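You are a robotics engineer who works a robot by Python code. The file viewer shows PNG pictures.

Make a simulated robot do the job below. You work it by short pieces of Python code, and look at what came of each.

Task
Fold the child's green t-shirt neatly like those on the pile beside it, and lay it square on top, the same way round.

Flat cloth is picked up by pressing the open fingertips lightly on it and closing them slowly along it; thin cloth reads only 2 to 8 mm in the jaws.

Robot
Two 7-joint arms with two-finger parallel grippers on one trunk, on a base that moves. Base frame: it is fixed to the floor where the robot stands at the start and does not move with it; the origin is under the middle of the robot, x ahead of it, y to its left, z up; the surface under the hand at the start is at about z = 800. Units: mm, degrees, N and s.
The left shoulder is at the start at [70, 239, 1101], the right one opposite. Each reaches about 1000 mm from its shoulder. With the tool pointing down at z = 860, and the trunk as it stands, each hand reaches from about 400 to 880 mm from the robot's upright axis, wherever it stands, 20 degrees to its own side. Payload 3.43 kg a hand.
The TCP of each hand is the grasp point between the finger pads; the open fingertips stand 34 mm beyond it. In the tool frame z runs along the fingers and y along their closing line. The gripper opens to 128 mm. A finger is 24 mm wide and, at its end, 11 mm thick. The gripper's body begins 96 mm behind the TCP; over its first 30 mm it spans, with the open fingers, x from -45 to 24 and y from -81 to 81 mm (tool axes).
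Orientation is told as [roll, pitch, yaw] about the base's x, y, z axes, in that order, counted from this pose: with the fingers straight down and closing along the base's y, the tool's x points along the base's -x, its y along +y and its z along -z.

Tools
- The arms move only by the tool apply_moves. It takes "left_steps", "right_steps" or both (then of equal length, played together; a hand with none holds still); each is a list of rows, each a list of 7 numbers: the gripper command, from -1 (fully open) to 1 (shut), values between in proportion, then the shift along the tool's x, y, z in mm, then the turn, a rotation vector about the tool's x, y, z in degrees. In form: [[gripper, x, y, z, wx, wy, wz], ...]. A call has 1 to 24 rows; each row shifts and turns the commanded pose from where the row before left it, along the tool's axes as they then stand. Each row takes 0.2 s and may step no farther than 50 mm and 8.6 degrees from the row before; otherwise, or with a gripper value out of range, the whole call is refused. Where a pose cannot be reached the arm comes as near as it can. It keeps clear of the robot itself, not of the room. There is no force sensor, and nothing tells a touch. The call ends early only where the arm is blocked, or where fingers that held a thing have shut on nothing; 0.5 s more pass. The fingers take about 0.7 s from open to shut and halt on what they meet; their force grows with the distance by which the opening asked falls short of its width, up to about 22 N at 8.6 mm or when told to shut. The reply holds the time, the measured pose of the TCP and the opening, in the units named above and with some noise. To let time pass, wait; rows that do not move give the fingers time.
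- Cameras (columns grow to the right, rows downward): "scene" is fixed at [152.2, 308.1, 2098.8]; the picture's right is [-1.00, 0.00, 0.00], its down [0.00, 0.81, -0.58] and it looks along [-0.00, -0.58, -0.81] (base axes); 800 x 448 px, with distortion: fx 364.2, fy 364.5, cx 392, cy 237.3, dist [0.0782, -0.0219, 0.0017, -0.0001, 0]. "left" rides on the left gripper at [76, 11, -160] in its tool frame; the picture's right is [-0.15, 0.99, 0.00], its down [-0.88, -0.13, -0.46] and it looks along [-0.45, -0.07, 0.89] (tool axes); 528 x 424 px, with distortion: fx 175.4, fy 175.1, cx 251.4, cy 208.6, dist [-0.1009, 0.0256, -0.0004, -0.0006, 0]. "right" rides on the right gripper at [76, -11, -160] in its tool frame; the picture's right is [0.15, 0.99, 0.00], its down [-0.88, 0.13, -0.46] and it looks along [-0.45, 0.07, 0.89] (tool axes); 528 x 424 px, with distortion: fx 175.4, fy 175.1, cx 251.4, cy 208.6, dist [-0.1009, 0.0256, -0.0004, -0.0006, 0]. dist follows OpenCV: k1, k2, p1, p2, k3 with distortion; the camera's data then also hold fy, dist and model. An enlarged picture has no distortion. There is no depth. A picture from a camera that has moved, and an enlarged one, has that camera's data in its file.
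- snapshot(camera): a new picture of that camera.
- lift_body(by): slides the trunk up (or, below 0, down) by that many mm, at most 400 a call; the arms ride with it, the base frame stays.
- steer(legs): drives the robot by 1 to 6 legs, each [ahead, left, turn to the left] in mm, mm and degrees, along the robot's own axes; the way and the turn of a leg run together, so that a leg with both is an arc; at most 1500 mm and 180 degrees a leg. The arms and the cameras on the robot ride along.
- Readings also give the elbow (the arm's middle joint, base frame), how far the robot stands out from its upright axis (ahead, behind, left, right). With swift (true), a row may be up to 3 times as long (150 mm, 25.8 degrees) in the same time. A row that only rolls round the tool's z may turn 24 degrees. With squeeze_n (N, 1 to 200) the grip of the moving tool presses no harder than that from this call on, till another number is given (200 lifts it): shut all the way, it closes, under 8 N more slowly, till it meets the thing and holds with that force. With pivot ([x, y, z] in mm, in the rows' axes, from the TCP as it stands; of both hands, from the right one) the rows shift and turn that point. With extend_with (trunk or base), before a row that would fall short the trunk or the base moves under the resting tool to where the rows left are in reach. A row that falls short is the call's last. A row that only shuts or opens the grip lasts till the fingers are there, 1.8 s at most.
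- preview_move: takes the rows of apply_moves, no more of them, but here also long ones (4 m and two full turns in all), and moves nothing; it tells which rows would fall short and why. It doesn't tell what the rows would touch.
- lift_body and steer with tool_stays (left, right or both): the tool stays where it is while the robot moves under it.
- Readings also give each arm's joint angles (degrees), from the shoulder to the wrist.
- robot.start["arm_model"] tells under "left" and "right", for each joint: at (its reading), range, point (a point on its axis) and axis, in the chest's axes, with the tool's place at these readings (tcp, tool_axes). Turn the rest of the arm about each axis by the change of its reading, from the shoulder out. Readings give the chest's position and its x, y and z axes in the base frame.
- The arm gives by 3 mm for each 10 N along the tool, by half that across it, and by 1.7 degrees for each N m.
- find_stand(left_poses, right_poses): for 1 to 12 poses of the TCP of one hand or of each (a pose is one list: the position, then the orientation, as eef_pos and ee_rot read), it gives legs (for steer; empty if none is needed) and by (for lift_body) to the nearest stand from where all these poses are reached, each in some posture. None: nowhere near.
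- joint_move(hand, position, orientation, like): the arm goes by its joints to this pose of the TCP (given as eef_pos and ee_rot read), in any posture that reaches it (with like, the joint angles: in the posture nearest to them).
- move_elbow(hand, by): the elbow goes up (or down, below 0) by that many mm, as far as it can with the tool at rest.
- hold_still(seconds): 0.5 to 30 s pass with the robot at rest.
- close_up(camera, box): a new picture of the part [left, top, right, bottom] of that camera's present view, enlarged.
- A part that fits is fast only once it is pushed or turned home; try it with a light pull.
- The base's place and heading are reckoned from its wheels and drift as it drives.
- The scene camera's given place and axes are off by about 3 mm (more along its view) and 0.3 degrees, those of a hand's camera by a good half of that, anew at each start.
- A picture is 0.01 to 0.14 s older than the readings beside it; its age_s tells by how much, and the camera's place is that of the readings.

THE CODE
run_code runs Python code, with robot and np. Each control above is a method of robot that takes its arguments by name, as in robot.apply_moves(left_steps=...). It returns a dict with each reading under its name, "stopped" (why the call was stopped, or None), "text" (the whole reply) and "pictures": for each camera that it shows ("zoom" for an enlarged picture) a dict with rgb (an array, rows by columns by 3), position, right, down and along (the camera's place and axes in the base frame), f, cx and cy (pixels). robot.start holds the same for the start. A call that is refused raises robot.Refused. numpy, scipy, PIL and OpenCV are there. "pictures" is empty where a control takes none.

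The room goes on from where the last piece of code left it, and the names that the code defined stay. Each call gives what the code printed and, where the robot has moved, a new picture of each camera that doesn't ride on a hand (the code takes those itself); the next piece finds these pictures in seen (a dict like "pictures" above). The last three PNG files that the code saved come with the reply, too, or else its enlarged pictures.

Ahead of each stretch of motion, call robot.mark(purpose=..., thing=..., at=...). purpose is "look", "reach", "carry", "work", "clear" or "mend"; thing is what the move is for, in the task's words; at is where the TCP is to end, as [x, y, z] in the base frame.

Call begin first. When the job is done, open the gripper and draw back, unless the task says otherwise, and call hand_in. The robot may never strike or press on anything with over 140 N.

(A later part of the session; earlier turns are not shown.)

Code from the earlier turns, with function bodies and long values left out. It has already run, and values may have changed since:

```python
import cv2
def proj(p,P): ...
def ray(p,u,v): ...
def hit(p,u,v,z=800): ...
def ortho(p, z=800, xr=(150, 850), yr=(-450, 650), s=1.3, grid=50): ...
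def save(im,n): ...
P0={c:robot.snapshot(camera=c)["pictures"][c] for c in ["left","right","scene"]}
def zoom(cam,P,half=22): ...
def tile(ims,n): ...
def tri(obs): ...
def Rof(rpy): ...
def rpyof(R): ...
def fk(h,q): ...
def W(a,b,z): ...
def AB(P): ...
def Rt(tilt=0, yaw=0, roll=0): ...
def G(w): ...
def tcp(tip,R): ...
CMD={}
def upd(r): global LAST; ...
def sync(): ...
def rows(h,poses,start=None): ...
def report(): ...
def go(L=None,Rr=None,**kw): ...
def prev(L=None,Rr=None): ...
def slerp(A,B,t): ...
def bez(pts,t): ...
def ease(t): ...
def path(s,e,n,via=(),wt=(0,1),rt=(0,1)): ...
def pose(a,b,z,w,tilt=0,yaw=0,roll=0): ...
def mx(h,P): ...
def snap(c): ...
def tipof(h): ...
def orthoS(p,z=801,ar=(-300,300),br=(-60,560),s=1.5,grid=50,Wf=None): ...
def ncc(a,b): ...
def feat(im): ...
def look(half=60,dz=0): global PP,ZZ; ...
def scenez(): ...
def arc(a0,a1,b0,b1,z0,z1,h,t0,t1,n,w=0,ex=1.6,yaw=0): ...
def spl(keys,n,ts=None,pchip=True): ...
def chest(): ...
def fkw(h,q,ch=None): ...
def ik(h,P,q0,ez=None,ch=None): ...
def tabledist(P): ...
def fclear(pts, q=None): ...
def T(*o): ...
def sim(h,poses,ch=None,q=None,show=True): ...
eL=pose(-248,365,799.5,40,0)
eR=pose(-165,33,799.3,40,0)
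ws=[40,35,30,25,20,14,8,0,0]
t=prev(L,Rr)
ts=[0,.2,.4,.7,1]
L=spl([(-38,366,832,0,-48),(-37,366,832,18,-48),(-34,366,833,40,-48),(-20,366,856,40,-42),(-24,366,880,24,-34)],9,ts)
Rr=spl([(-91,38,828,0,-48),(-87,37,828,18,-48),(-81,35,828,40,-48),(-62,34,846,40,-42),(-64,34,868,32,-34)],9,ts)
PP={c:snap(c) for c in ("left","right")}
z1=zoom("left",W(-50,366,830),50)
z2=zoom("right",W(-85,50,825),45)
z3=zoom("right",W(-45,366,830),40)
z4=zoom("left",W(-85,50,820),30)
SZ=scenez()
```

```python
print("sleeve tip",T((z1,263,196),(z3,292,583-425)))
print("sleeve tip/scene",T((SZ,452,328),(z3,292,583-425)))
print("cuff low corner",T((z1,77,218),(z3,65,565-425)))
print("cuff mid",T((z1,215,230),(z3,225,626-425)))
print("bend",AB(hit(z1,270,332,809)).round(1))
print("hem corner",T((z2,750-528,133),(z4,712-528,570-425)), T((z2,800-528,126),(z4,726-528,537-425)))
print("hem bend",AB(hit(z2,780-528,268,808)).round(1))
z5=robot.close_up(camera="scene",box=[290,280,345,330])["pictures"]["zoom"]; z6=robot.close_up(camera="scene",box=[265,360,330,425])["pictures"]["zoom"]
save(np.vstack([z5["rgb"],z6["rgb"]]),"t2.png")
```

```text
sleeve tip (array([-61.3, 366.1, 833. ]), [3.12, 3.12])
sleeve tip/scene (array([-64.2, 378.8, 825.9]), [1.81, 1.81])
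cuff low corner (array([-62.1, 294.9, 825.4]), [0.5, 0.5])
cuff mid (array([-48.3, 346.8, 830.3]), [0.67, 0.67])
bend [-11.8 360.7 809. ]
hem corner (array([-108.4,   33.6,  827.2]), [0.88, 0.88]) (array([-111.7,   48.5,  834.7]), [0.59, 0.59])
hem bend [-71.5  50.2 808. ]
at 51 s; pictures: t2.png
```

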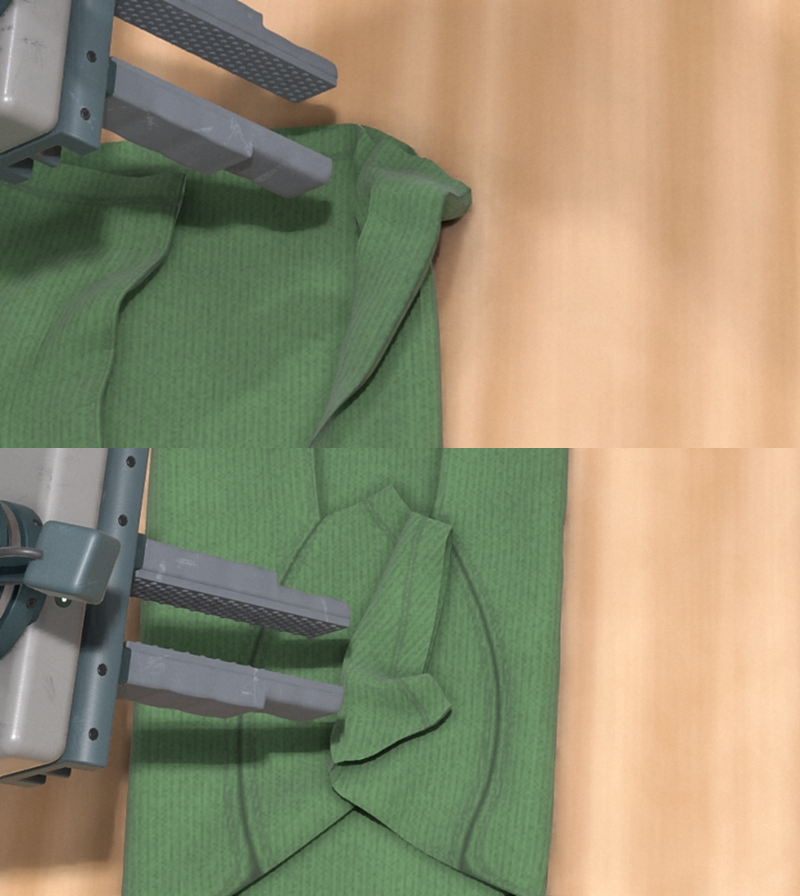

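```python
ts=[0,.2,.34,.48,.66,.84,1]
L=spl([(-24,366,880,24,-34),(-82,366,862,14,-6),(-90,366,819,14,6),(-58,366,816,14,5),(-8,366,818,14,-8),(42,366,818,14,-20),(84,366,817,14,-24)],24,ts)
Rr=spl([(-64,34,868,32,-34),(-126,42,860,26,-6),(-136,46,822,24,6),(-112,46,820,24,5),(-80,44,819,24,-8),(-46,40,816,26,-20),(-14,36,815,28,-24)],24,ts)
t=prev(L,Rr); print(mx("left",L),mx("right",Rr),t)
robot.mark(purpose="work",thing="green t-shirt: stroke the near flap flat",at=[float(x) for x in L[-1][0]])
if t.startswith("every"):
    go(L,Rr)
    PP={c:snap(c) for c in ("left","right")}
    z1=zoom("left",W(0,366,810),80); z2=zoom("right",W(-50,50,810),70); z3=zoom("right",W(0,366,810),50); z4=zoom("left",W(-30,50,810),45)
    save(tile([z1["rgb"],z2["rgb"],z3["rgb"],z4["rgb"]],2),"t1.png")
    SZ=scenez(); save(SZ["rgb"],"t2.png"); save(orthoS(SZ,802),"t3.png")
```

```text
(np.float64(20.6), np.float64(6.9)) (np.float64(21.6), np.float64(6.9)) every row is in reach
left tip(a,b,z) [ 85.1 366.1 818.3] err [ 1.  -0.   1.3] rot err [ 0.4 -0.2 -0.2] w 14.8 elbow [467.0, 273.0, 1182.0] q [87.4, 8.5, -111.5, 62.2, -62.3, 83.7, -128.0]
right tip(a,b,z) [-13.5  35.6 816.4] err [ 0.5 -0.4  1.4] rot err [ 0.1 -0.1 -0. ] w 27.0 elbow [376.0, -506.0, 1189.0] q [87.6, 42.5, -109.4, 89.9, -75.6, 86.6, -139.5]
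t 56.7 chest [-24.2, -1.5, 1212.9] base [-30.8, 0.4, -0.2] stopped None
at 57 s; pictures: scene, t1.png, t2.png, t3.png
```

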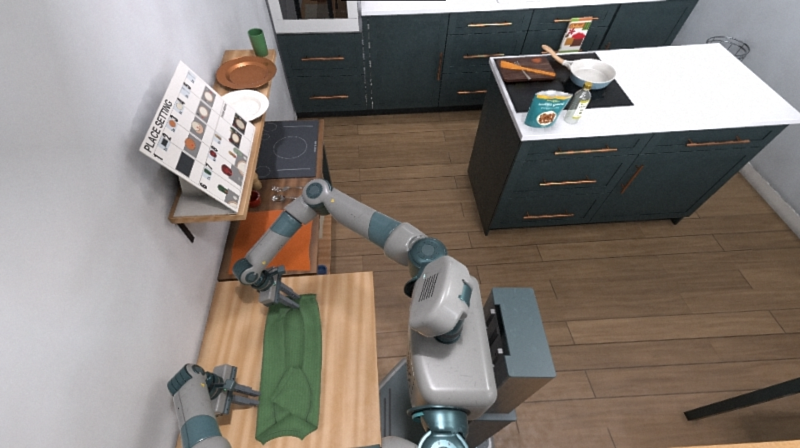

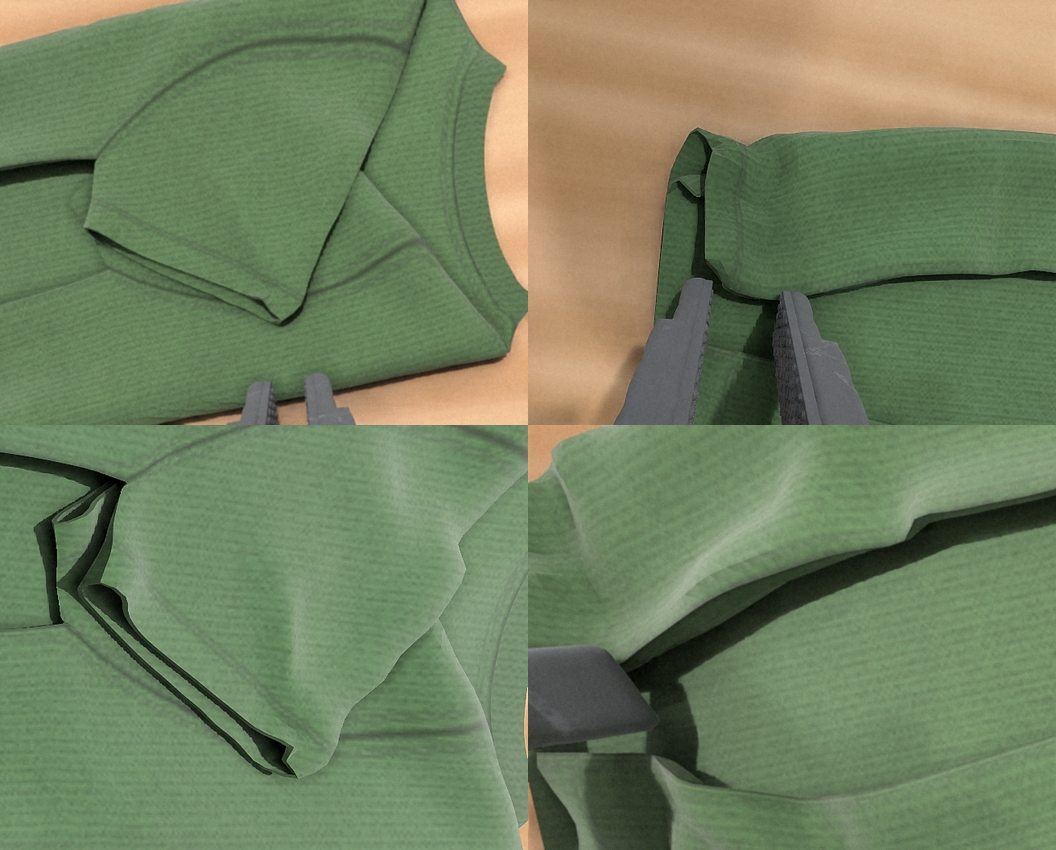

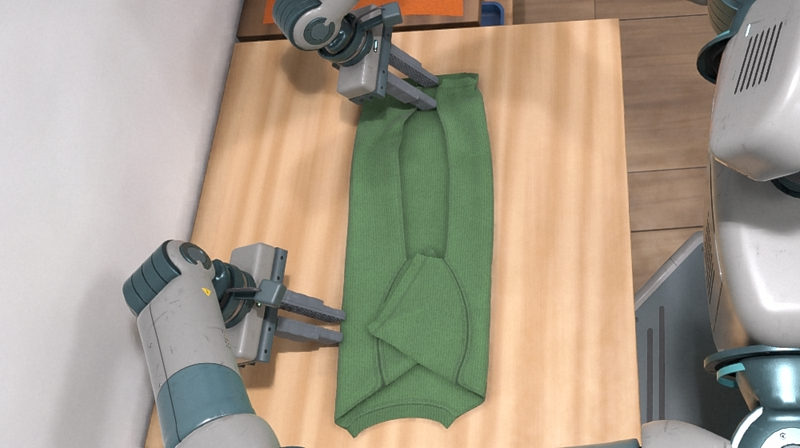

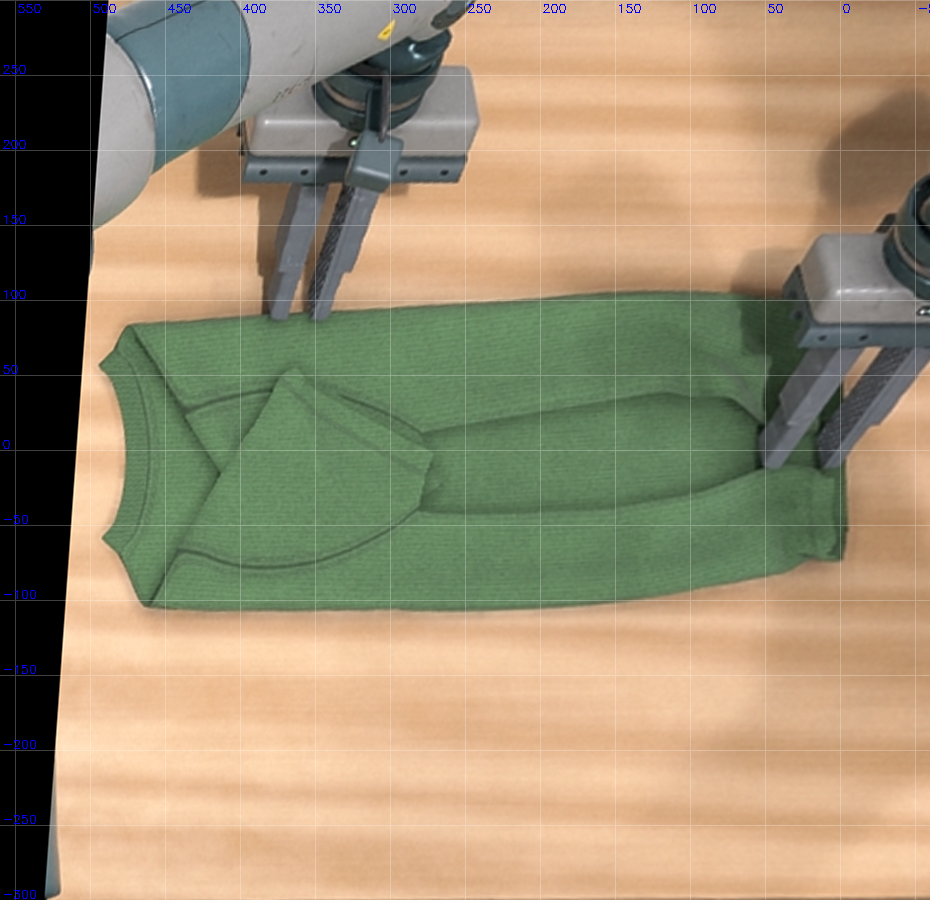

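```python
save(np.hstack([cv2.resize(PP["left"]["rgb"],None,fx=1.5,fy=1.5,interpolation=cv2.INTER_CUBIC),cv2.resize(PP["right"]["rgb"],None,fx=1.5,fy=1.5,interpolation=cv2.INTER_CUBIC)]),"t1.png")
save(np.hstack([ortho(P0["right"],0,(-900,400),(-500,1100),0.5,100),ortho(PP["right"],0,(-900,400),(-500,1100),0.5,100)]),"t2.png")
a=robot.close_up(camera="left",box=[230,0,528,130])["pictures"]["zoom"]; b=robot.close_up(camera="right",box=[300,0,528,130])["pictures"]["zoom"]
save(np.hstack([a["rgb"],b["rgb"]]),"t3.png")
```

```text
at 57 s; pictures: t1.png, t2.png, t3.png
```

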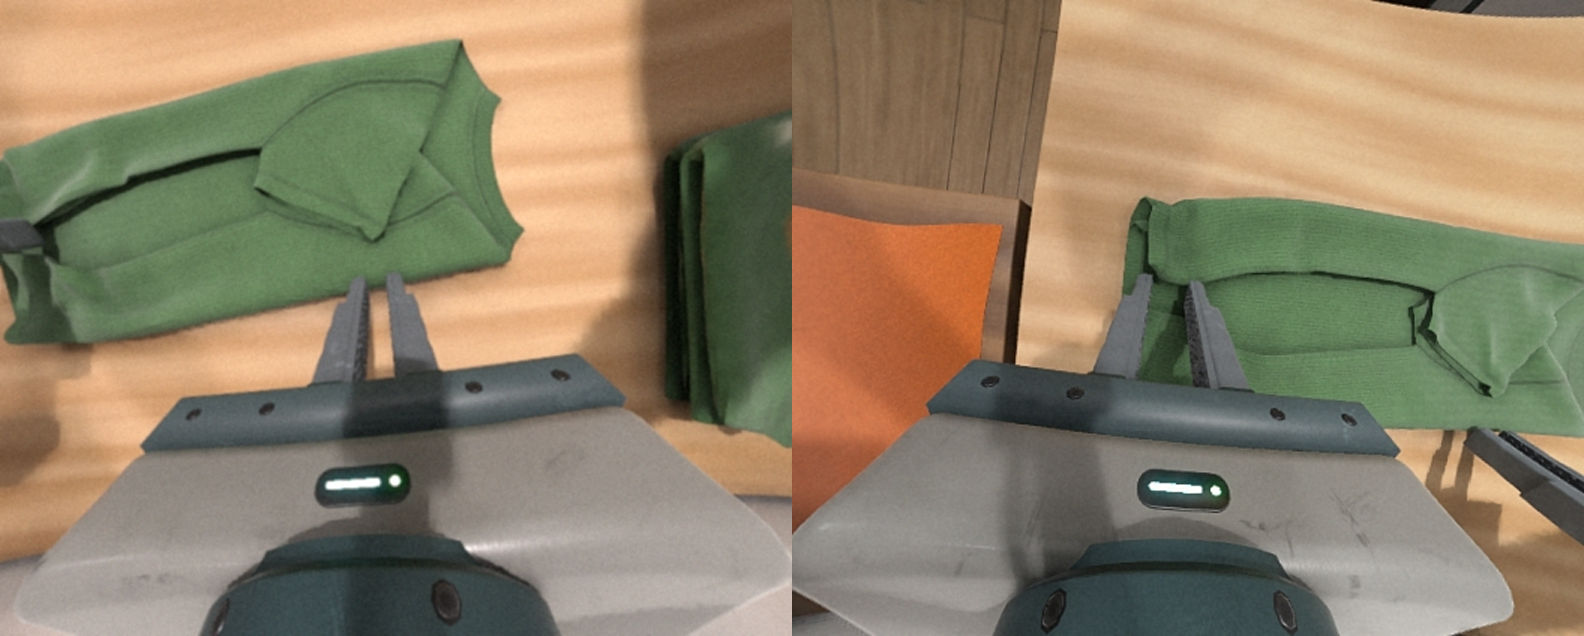

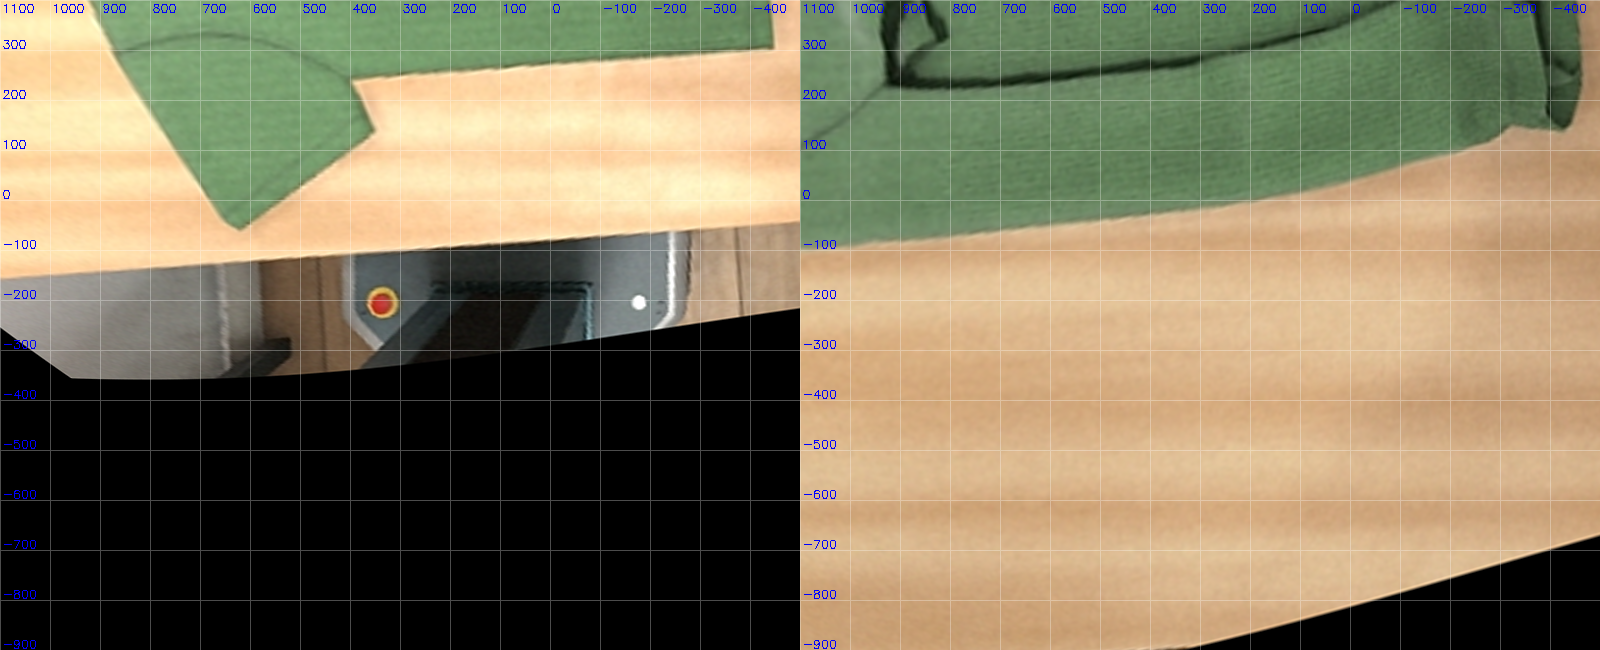

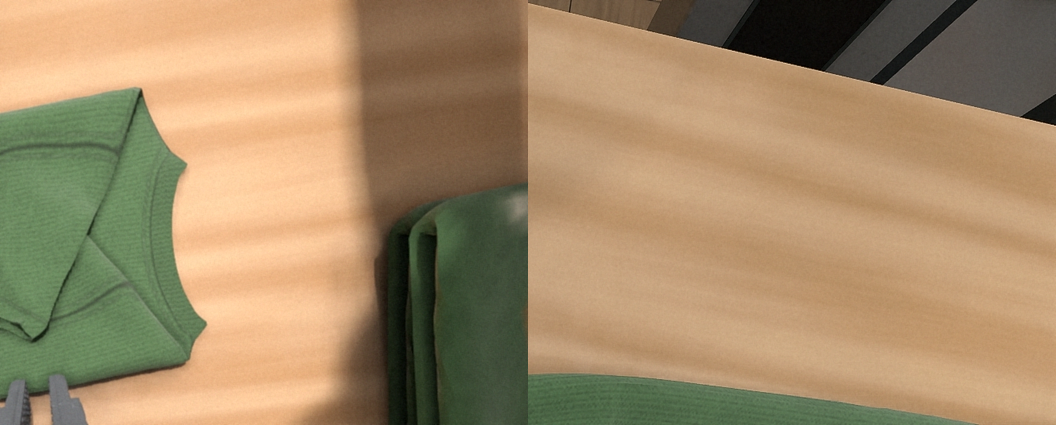

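```python
zs=zoom("left",W(-15,440,805),62)
save(orthoS(zs,806,(-140,110),(360,520),4,20),"t1.png")
save(orthoS(PP["right"],806,(-140,110),(-30,300),3,20),"t2.png")
c,A=chest()
def both(keys):
    Lp=[pose(a+78,b+4,z,w,-4,180,ro) for a,b,z,w,ro in keys]; Rp=[pose(a-78,b-4,z,w,4,180,ro) for a,b,z,w,ro in keys]
    return Lp,Rp
keys=[(-18,434,805,40,0),(-22,545,950,0,0),(-17,425,975,0,15),(-12,340,900,0,28),(-8,268,828,0,40),(-6,190,820,30,15),(-6,230,812,50,0),(-6,280,1060,0,0)]
Lp,Rp=both(keys)
ql=sim("left",[pose(70,400,860,40,-10,y) for y in (0,45,90,135,180)],show=False); sim("left",Lp,q=ql)
qr=sim("right",[pose(-100,50+y*-2,860,40,0,y) for y in (0,-45,-90,-135,-180)],show=False); sim("right",Rp,q=qr)
```

```text
l [ 111.    8. -148.   96.  -58.   38.   63.] err 0.0 margin -1.0 j 3 elbow [ 451.  281. 1337.] wrist [ 570.  105. 1074.]
   l [ 128.   24. -149.  106.  -54.   50.   52.] err 0.0 margin -2.0 j 3 elbow [ 373.  398. 1435.] wrist [ 558.  215. 1219.]
   l [ 126.    1. -143.   93.  -47.   63.   62.] err 0.0 margin 4.0 j 3 elbow [ 404.  228. 1444.] wrist [ 577.   26. 1235.]
   l [ 113.  -18. -146.   72.  -46.   74.   65.] err 0.0 margin 1.0 j 3 elbow [ 423.   92. 1346.] wrist [ 591. -115. 1138.]
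   l [  88.  -34. -154.   31.  -50.   97.   58.] err 0.0 margin -11.0 j 2 elbow [ 388.  -11. 1171.] wrist [ 604. -233. 1034.]
   l [  97.  -27. -142.   46.  -46.   74.   62.] err 0.0 margin -4.0 j 2 elbow [ 416.   29. 1232.] wrist [ 604. -208. 1080.]
   l [ 103.  -12. -138.   71.  -49.   52.   64.] err 0.0 margin 9.0 j 3 elbow [ 451.  131. 1283.] wrist [ 596.  -98. 1081.]
   l [ 125.   -1. -128.   80.  -40.   68.   60.] err 0.0 margin 19.0 j 3 elbow [ 404.  208. 1442.] wrist [ 593.  -48. 1329.]
   r [  72.    5.  -95.  112. -113.   92.  104.] err 0.0 margin 23.0 j 6 elbow [ 450. -247. 1079.] wrist [ 377.   83. 1074.]
   r [ 83. -11. -83. 101. -99. 100. 106.] err 0.0 margin 12.0 j 2 elbow [ 454. -129. 1168.] wrist [ 366.  193. 1219.]
   r [  78.   14.  -74.  125. -100.   94.  104.] err 0.0 margin 19.0 j 4 elbow [ 459. -310. 1137.] wrist [ 384.    4. 1235.]
   r [  64.   36.  -73.  132. -108.   77.   88.] err 0.0 margin 12.0 j 4 elbow [ 374. -465. 1060.] wrist [ 399. -137. 1138.]
   r [  50.   52.  -72.  127. -103.   54.   63.] err 0.0 margin 17.0 j 4 elbow [ 267. -561. 1037.] wrist [ 411. -255. 1034.]
   r [  60.   50.  -77.  130. -111.   78.   73.] err 0.0 margin 14.0 j 4 elbow [ 303. -549. 1070.] wrist [ 411. -229. 1080.]
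   r [  65.   35.  -84.  128. -115.   96.   87.] err 0.0 margin 16.0 j 4 elbow [ 379. -456. 1058.] wrist [ 404. -120. 1081.]
   r [ 91.  24. -70. 126. -81. 107.  98.] err 0.0 margin 8.0 j 6 elbow [ 444. -390. 1228.] wrist [ 400.  -70. 1329.]
at 57 s; pictures: t1.png, t2.png
```

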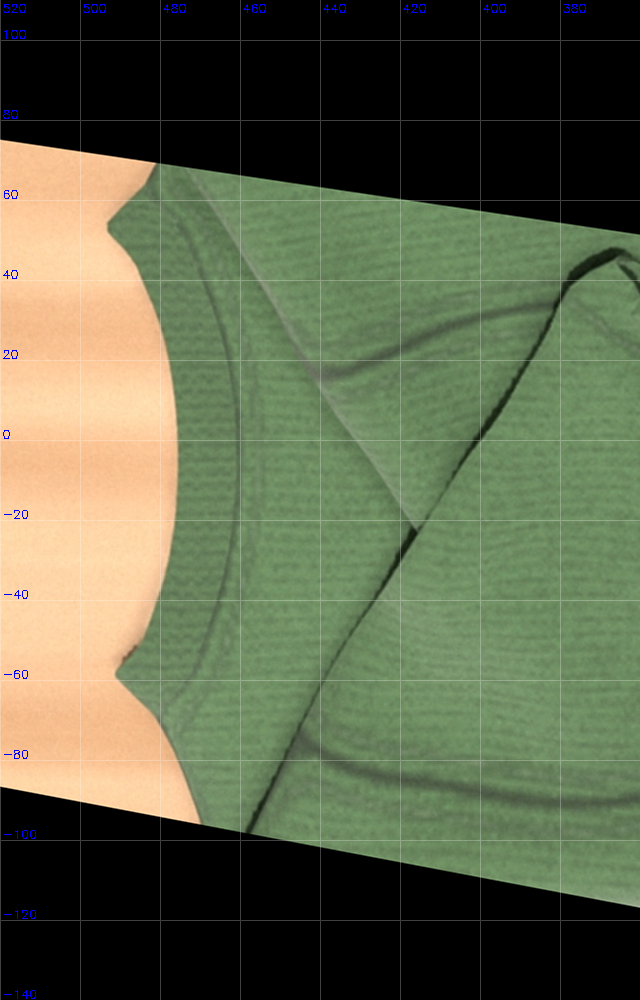

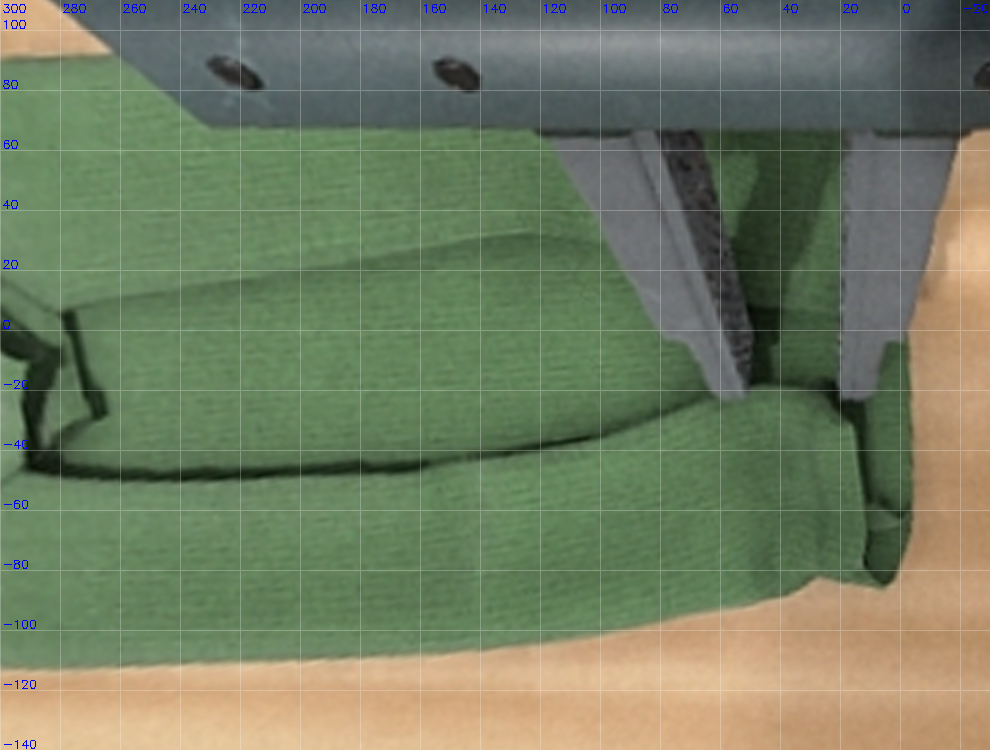

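```python
ts=[0,.2,.58,.84,1]
L=spl([(85,366,818,15,-24,0),(86,378,866,22,-17,25),(80,420,882,34,-8,120),(68,434,866,40,-5,172),(60,436,845,40,-4,180)],20,ts)
Rr=spl([(-14,36,816,27,-24,0),(-36,70,866,30,-15,-25),(-112,275,884,36,0,-122),(-104,398,866,40,4,-174),(-95,427,845,40,4,-180)],20,ts)
t=prev(L,Rr); print(mx("left",L),mx("right",Rr),t)
sim("left",L[3::4]); sim("right",Rr[3::4])
```

```text
(np.float64(17.1), np.float64(14.1)) (np.float64(34.6), np.float64(14.6)) every row is in reach
   l [  95.   12. -115.   74.  -62.   78.  -97.] err 0.0 margin 32.0 j 3 elbow [ 466.  302. 1239.] wrist [ 660.   51. 1124.]
   l [ 103.   14. -124.   83.  -61.   68.  -48.] err 0.0 margin 23.0 j 3 elbow [ 456.  320. 1290.] wrist [ 632.   71. 1143.]
   l [ 111.   13. -136.   90.  -56.   56.    3.] err 0.0 margin 11.0 j 3 elbow [ 444.  313. 1344.] wrist [ 608.   91. 1149.]
   l [ 117.    8. -148.   95.  -48.   43.   43.] err 0.0 margin -1.0 j 3 elbow [ 435.  279. 1382.] wrist [ 587.  101. 1138.]
   l [ 117.    4. -153.   98.  -46.   36.   55.] err 0.0 margin -6.0 j 3 elbow [ 436.  257. 1383.] wrist [ 570.  103. 1114.]
   r [  94.   46. -109.  106.  -80.   82. -102.] err 0.0 margin 33.0 j 6 elbow [ 360. -528. 1223.] wrist [ 551. -266. 1127.]
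   r [  94.   41. -107.  124.  -89.   78.  -28.] err 0.0 margin 20.0 j 4 elbow [ 386. -496. 1230.] wrist [ 456. -176. 1148.]
   r [  91.   25. -102.  129.  -97.   81.   48.] err 0.0 margin 15.0 j 4 elbow [ 444. -390. 1213.] wrist [ 388.  -61. 1154.]
   r [  86.   10.  -99.  122. -102.   85.   99.] err 0.0 margin 22.0 j 4 elbow [ 468. -284. 1180.] wrist [ 372.   38. 1139.]
   r [  83.    5.  -99.  115. -104.   85.  107.] err 0.0 margin 28.0 j 2 elbow [ 468. -244. 1157.] wrist [ 379.   80. 1114.]
at 57 s; pictures: scene
```

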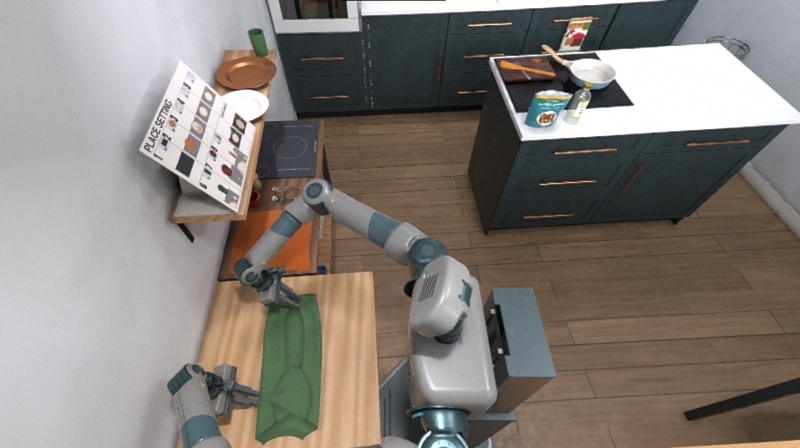

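```python
L=spl([(85,366,818,15,-24,0),(86,378,866,22,-17,25),(80,420,882,34,-8,120),(68,434,866,40,-5,172),(60,436,842,40,-4,180)],22,ts)
Rr=spl([(-14,36,816,27,-24,0),(-36,70,866,30,-15,-25),(-112,275,884,36,0,-122),(-104,398,866,40,4,-174),(-95,427,842,40,4,-180)],22,ts)
robot.mark(purpose="reach",thing="green t-shirt: both shoulder corners",at=[float(x) for x in L[-1][0]])
go(L,Rr,swift=True); look(60,20)
save(np.hstack([orthoS(PP["left"],806,(-140,120),(340,520),3.5,20),orthoS(PP["right"],806,(-140,120),(340,520),3.5,20)]),"t2.png")
```

```text
left tip(a,b,z) [ 61.  436.2 843.2] err [0.9 0.2 1.2] rot err [ 0.1 -0.2 -0.4] w 39.5 elbow [444.0, 366.0, 1288.0] q [103.0, 20.7, -125.2, 98.8, -77.2, 59.5, 73.2]
right tip(a,b,z) [-95.  426.4 842.2] err [ 0.  -0.5  0.2] rot err [-0.2 -0.1  0.2] w 39.1 elbow [469.0, -234.0, 1196.0] q [88.8, 3.5, -105.4, 115.1, -101.9, 78.2, 109.5]
t 62.5 chest [-24.5, 0.6, 1213.3] base [-30.8, 0.4, -0.2] stopped None
at 62 s; pictures: scene, t1.png, t2.png
```

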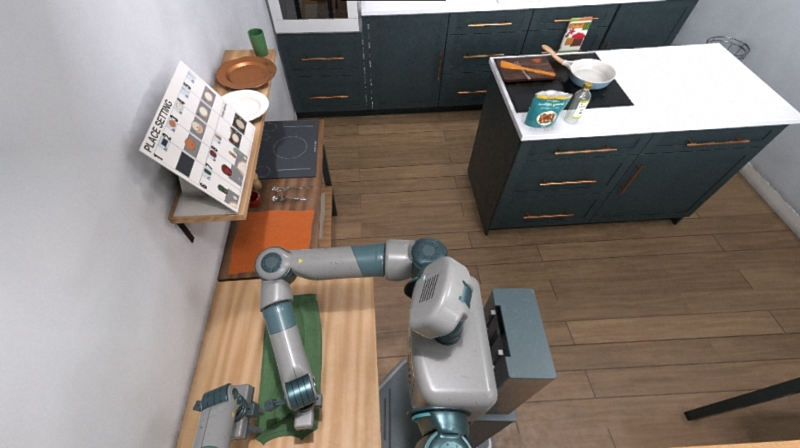

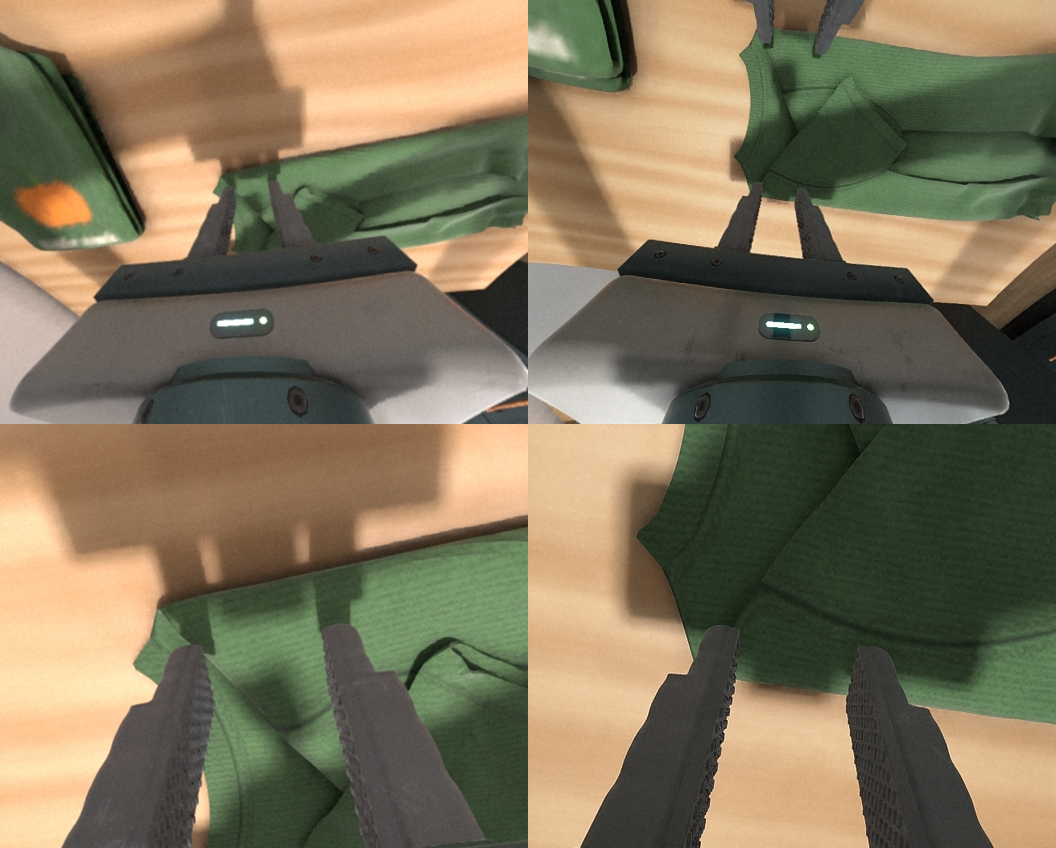

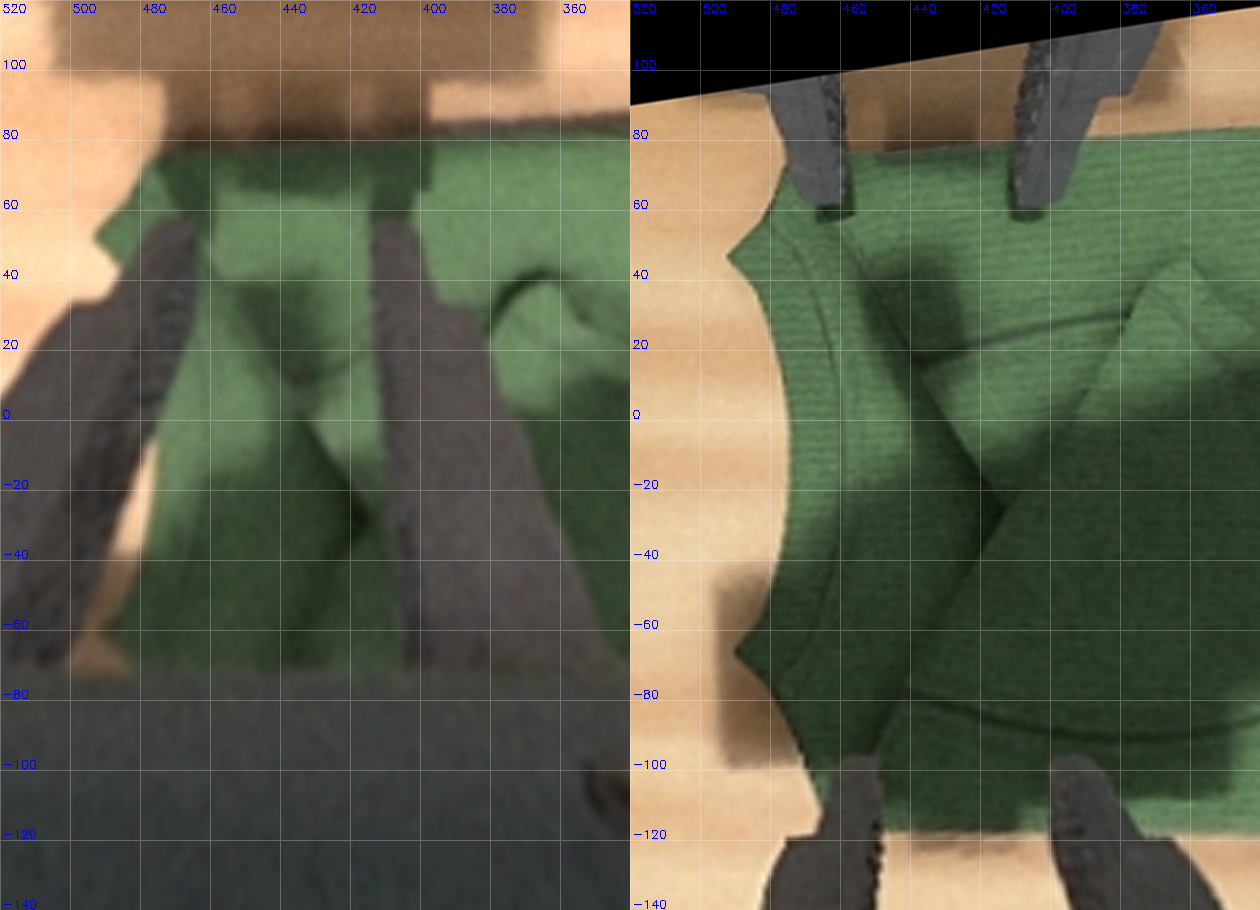

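```python
eL=pose(58,435,802,40,-4,180); eR=pose(-98,426,802,40,4,180)
robot.mark(purpose="work",thing="green t-shirt: pinch both shoulder corners",at=[float(x) for x in eL[0]])
ws=[40,35,30,25,20,15,9,0,0]
L=path(CMD["left"],eL,5)+[pose(58,435,802.3,w,-4,180) for w in ws]
Rr=path(CMD["right"],eR,5)+[pose(-98,426,802.3,w,4,180) for w in ws]
go(L,Rr)
PP={c:snap(c) for c in ("left","right")}
z1=zoom("left",tipof("left"),45); z2=zoom("right",tipof("right"),45); z3=zoom("right",tipof("left"),45)
save(tile([PP["right"]["rgb"],z3["rgb"],z1["rgb"],z2["rgb"]],2),"t1.png")
```

```text
left tip(a,b,z) [ 59.7 435.1 805.4] err [1.3 0.2 3.1] rot err [-0.1 -0.6  0. ] w 4.2 elbow [449.0, 361.0, 1262.0] q [99.4, 19.9, -126.5, 97.4, -80.5, 56.9, 74.8]
right tip(a,b,z) [-96.9 425.6 804.5] err [ 0.9 -0.3  2.2] rot err [-0.1 -0.3  0.3] w 6.1 elbow [467.0, -233.0, 1168.0] q [85.2, 3.2, -108.1, 113.7, -106.4, 76.8, 109.5]
t 65.7 chest [-25.4, 0.5, 1213.4] base [-30.8, 0.4, -0.2] stopped None
at 66 s; pictures: scene, t1.png
```

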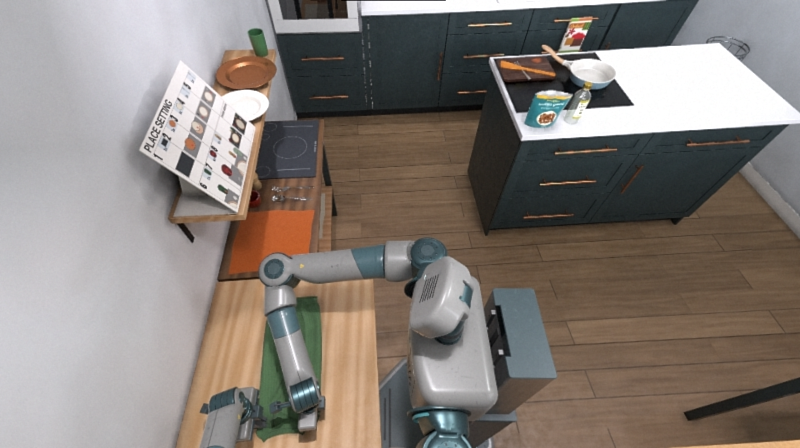

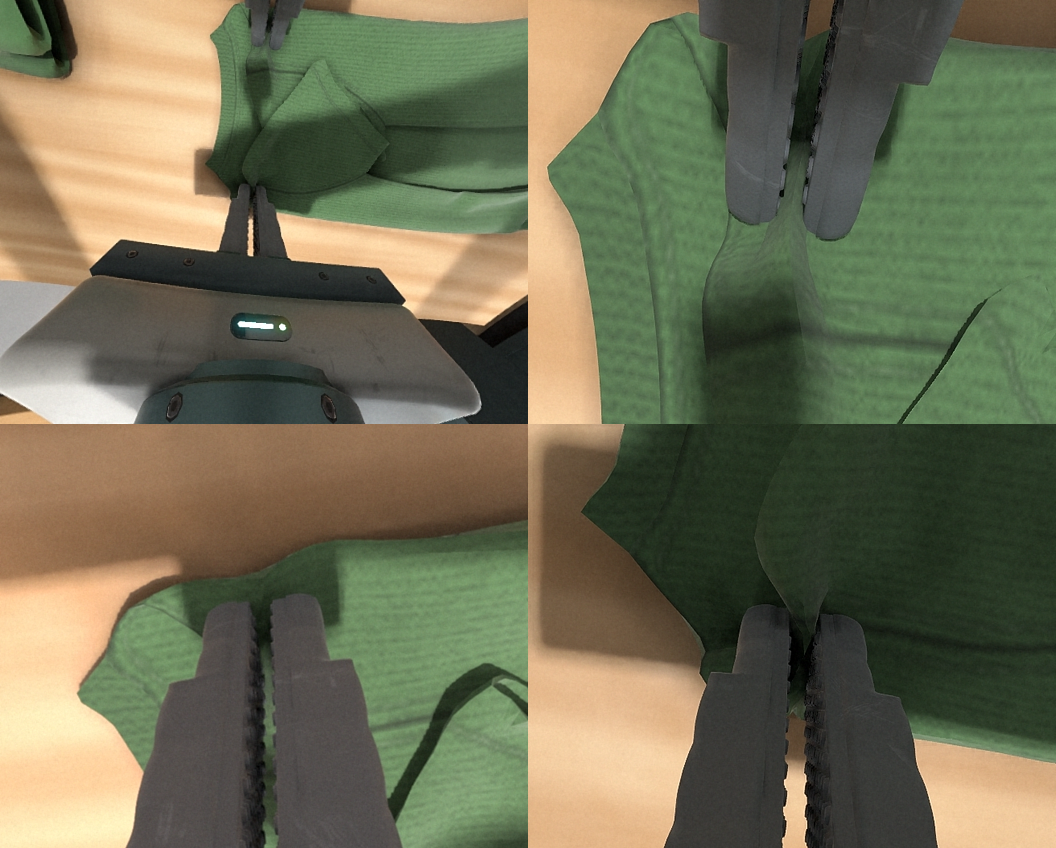

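```python
za=zoom("right",W(-20,430,805),105)
save(np.hstack([orthoS(PP["left"],806,(-140,120),(340,520),3.5,20),orthoS(za,806,(-140,120),(340,520),3.5,20)]),"t2.png")
SZ=scenez(); save(orthoS(SZ,802),"t3.png")
z2=zoom("right",tipof("right"),25); z1=zoom("left",tipof("left"),25)
def bright(im,g=2.2): return np.clip(im.astype(float)*g,0,255).astype(np.uint8)
save(np.hstack([z1["rgb"],bright(z2["rgb"])]),"t1.png")
```

```text
at 66 s; pictures: t2.png, t3.png, t1.png
```

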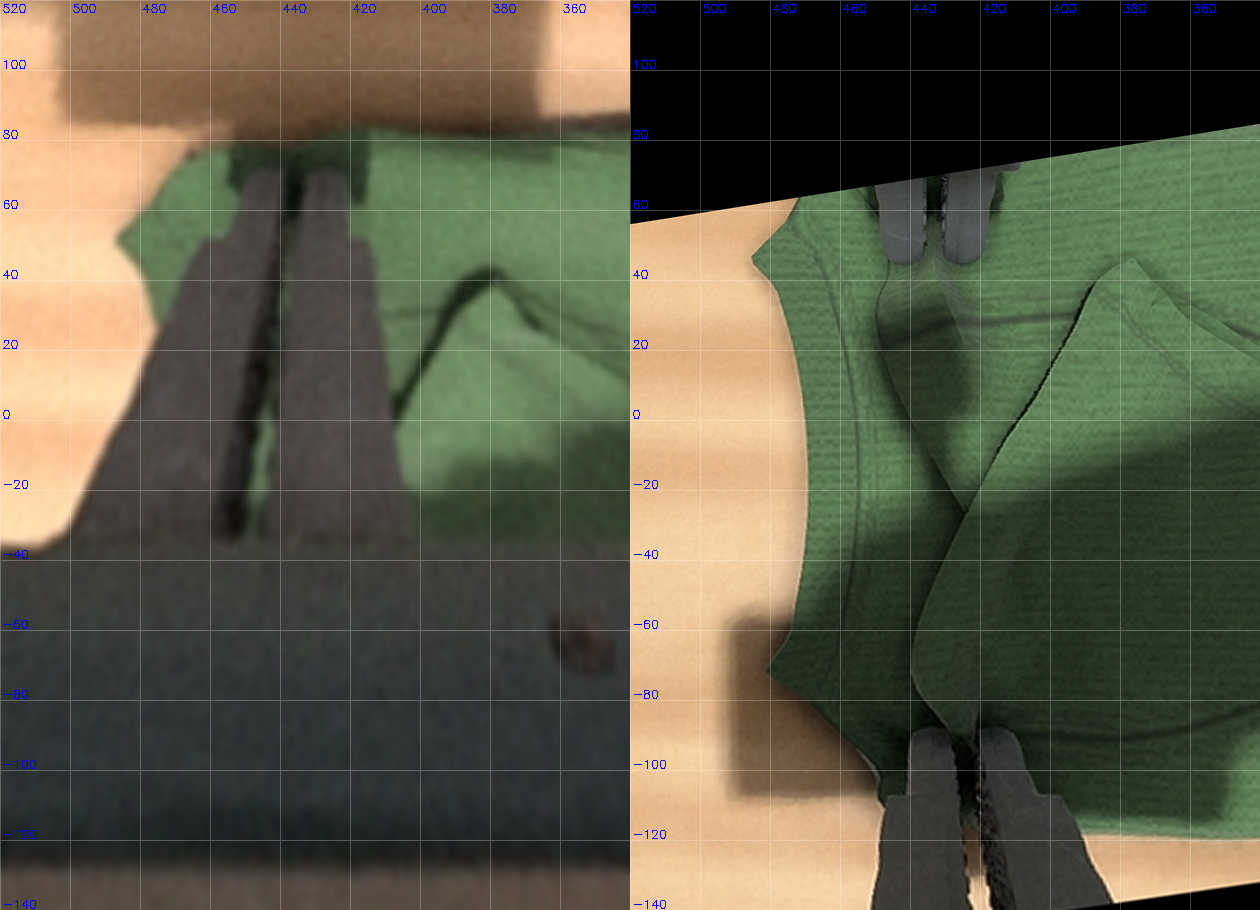

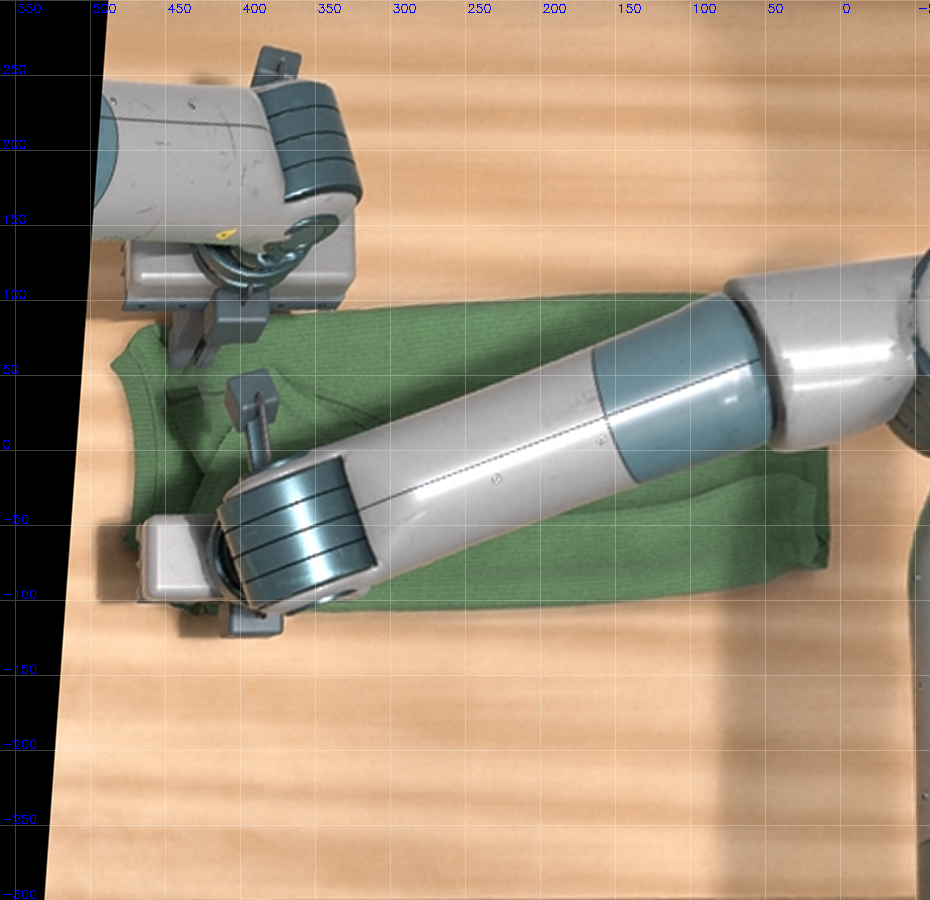

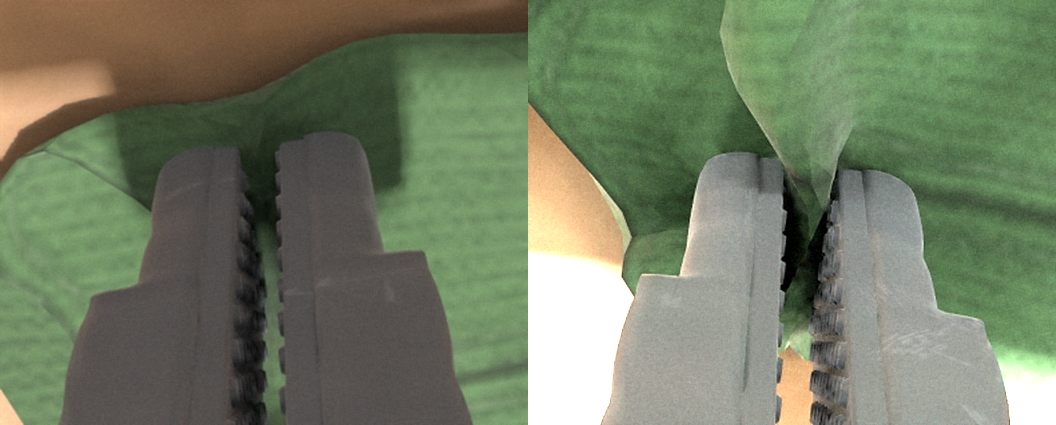

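```python
def two(keys,n,ts=None,half=78,db=4.5,tl=4):
    # keys: (a_mid,b_mid,z,w,roll)
    return (spl([(a+half,b+db,z,w,-tl,180,ro) for a,b,z,w,ro in keys],n,ts),spl([(a-half,b-db,z,w,tl,180,ro) for a,b,z,w,ro in keys],n,ts))
L,Rr=two([(-20,430.5,804,0,0),(-21,452,846,0,0),(-23,510,915,0,0),(-24,545,955,0,0)],12,[0,.3,.7,1])
t=prev(L,Rr); print(mx("left",L),mx("right",Rr),t)
robot.mark(purpose="work",thing="green t-shirt: lift the shoulders to fold it in half",at=[float(x) for x in L[-1][0]])
if t.startswith("every"):
    go(L,Rr)
    PP={c:snap(c) for c in ("left","right")}
    z1=zoom("left",tipof("left")-[0,0,20],70); z2=zoom("right",(tipof("right")+tipof("left"))/2-[0,0,20],110)
    save(tile([PP["left"]["rgb"],PP["right"]["rgb"],z1["rgb"],z2["rgb"]],2),"t1.png")
    SZ=scenez(); save(SZ["rgb"],"t2.png"); save(np.hstack([orthoS(SZ,802,(-200,200),(100,560)),orthoS(PP["right"],804,(-200,200),(100,560))]),"t3.png")
```

```text
(np.float64(20.2), np.float64(0.0)) (np.float64(20.2), np.float64(0.0)) every row is in reach
left tip(a,b,z) [ 54.7 549.7 956.7] err [0.5 0.2 1.7] rot err [ 0.1 -0.4 -0.3] w 3.4 elbow [373.0, 474.0, 1351.0] q [115.2, 36.7, -124.0, 107.4, -71.9, 69.0, 64.1]
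right tip(a,b,z) [-102.8  540.4  954.4] err [-0.9 -0.1 -0.6] rot err [-0.2 -0.2  0.3] w 4.9 elbow [453.0, -131.0, 1260.0] q [96.7, -10.2, -93.9, 102.4, -88.8, 85.2, 108.3]
t 68.7 chest [-25.0, 2.1, 1213.5] base [-30.8, 0.4, -0.2] stopped None
at 69 s; pictures: scene, t1.png, t2.png, t3.png
```

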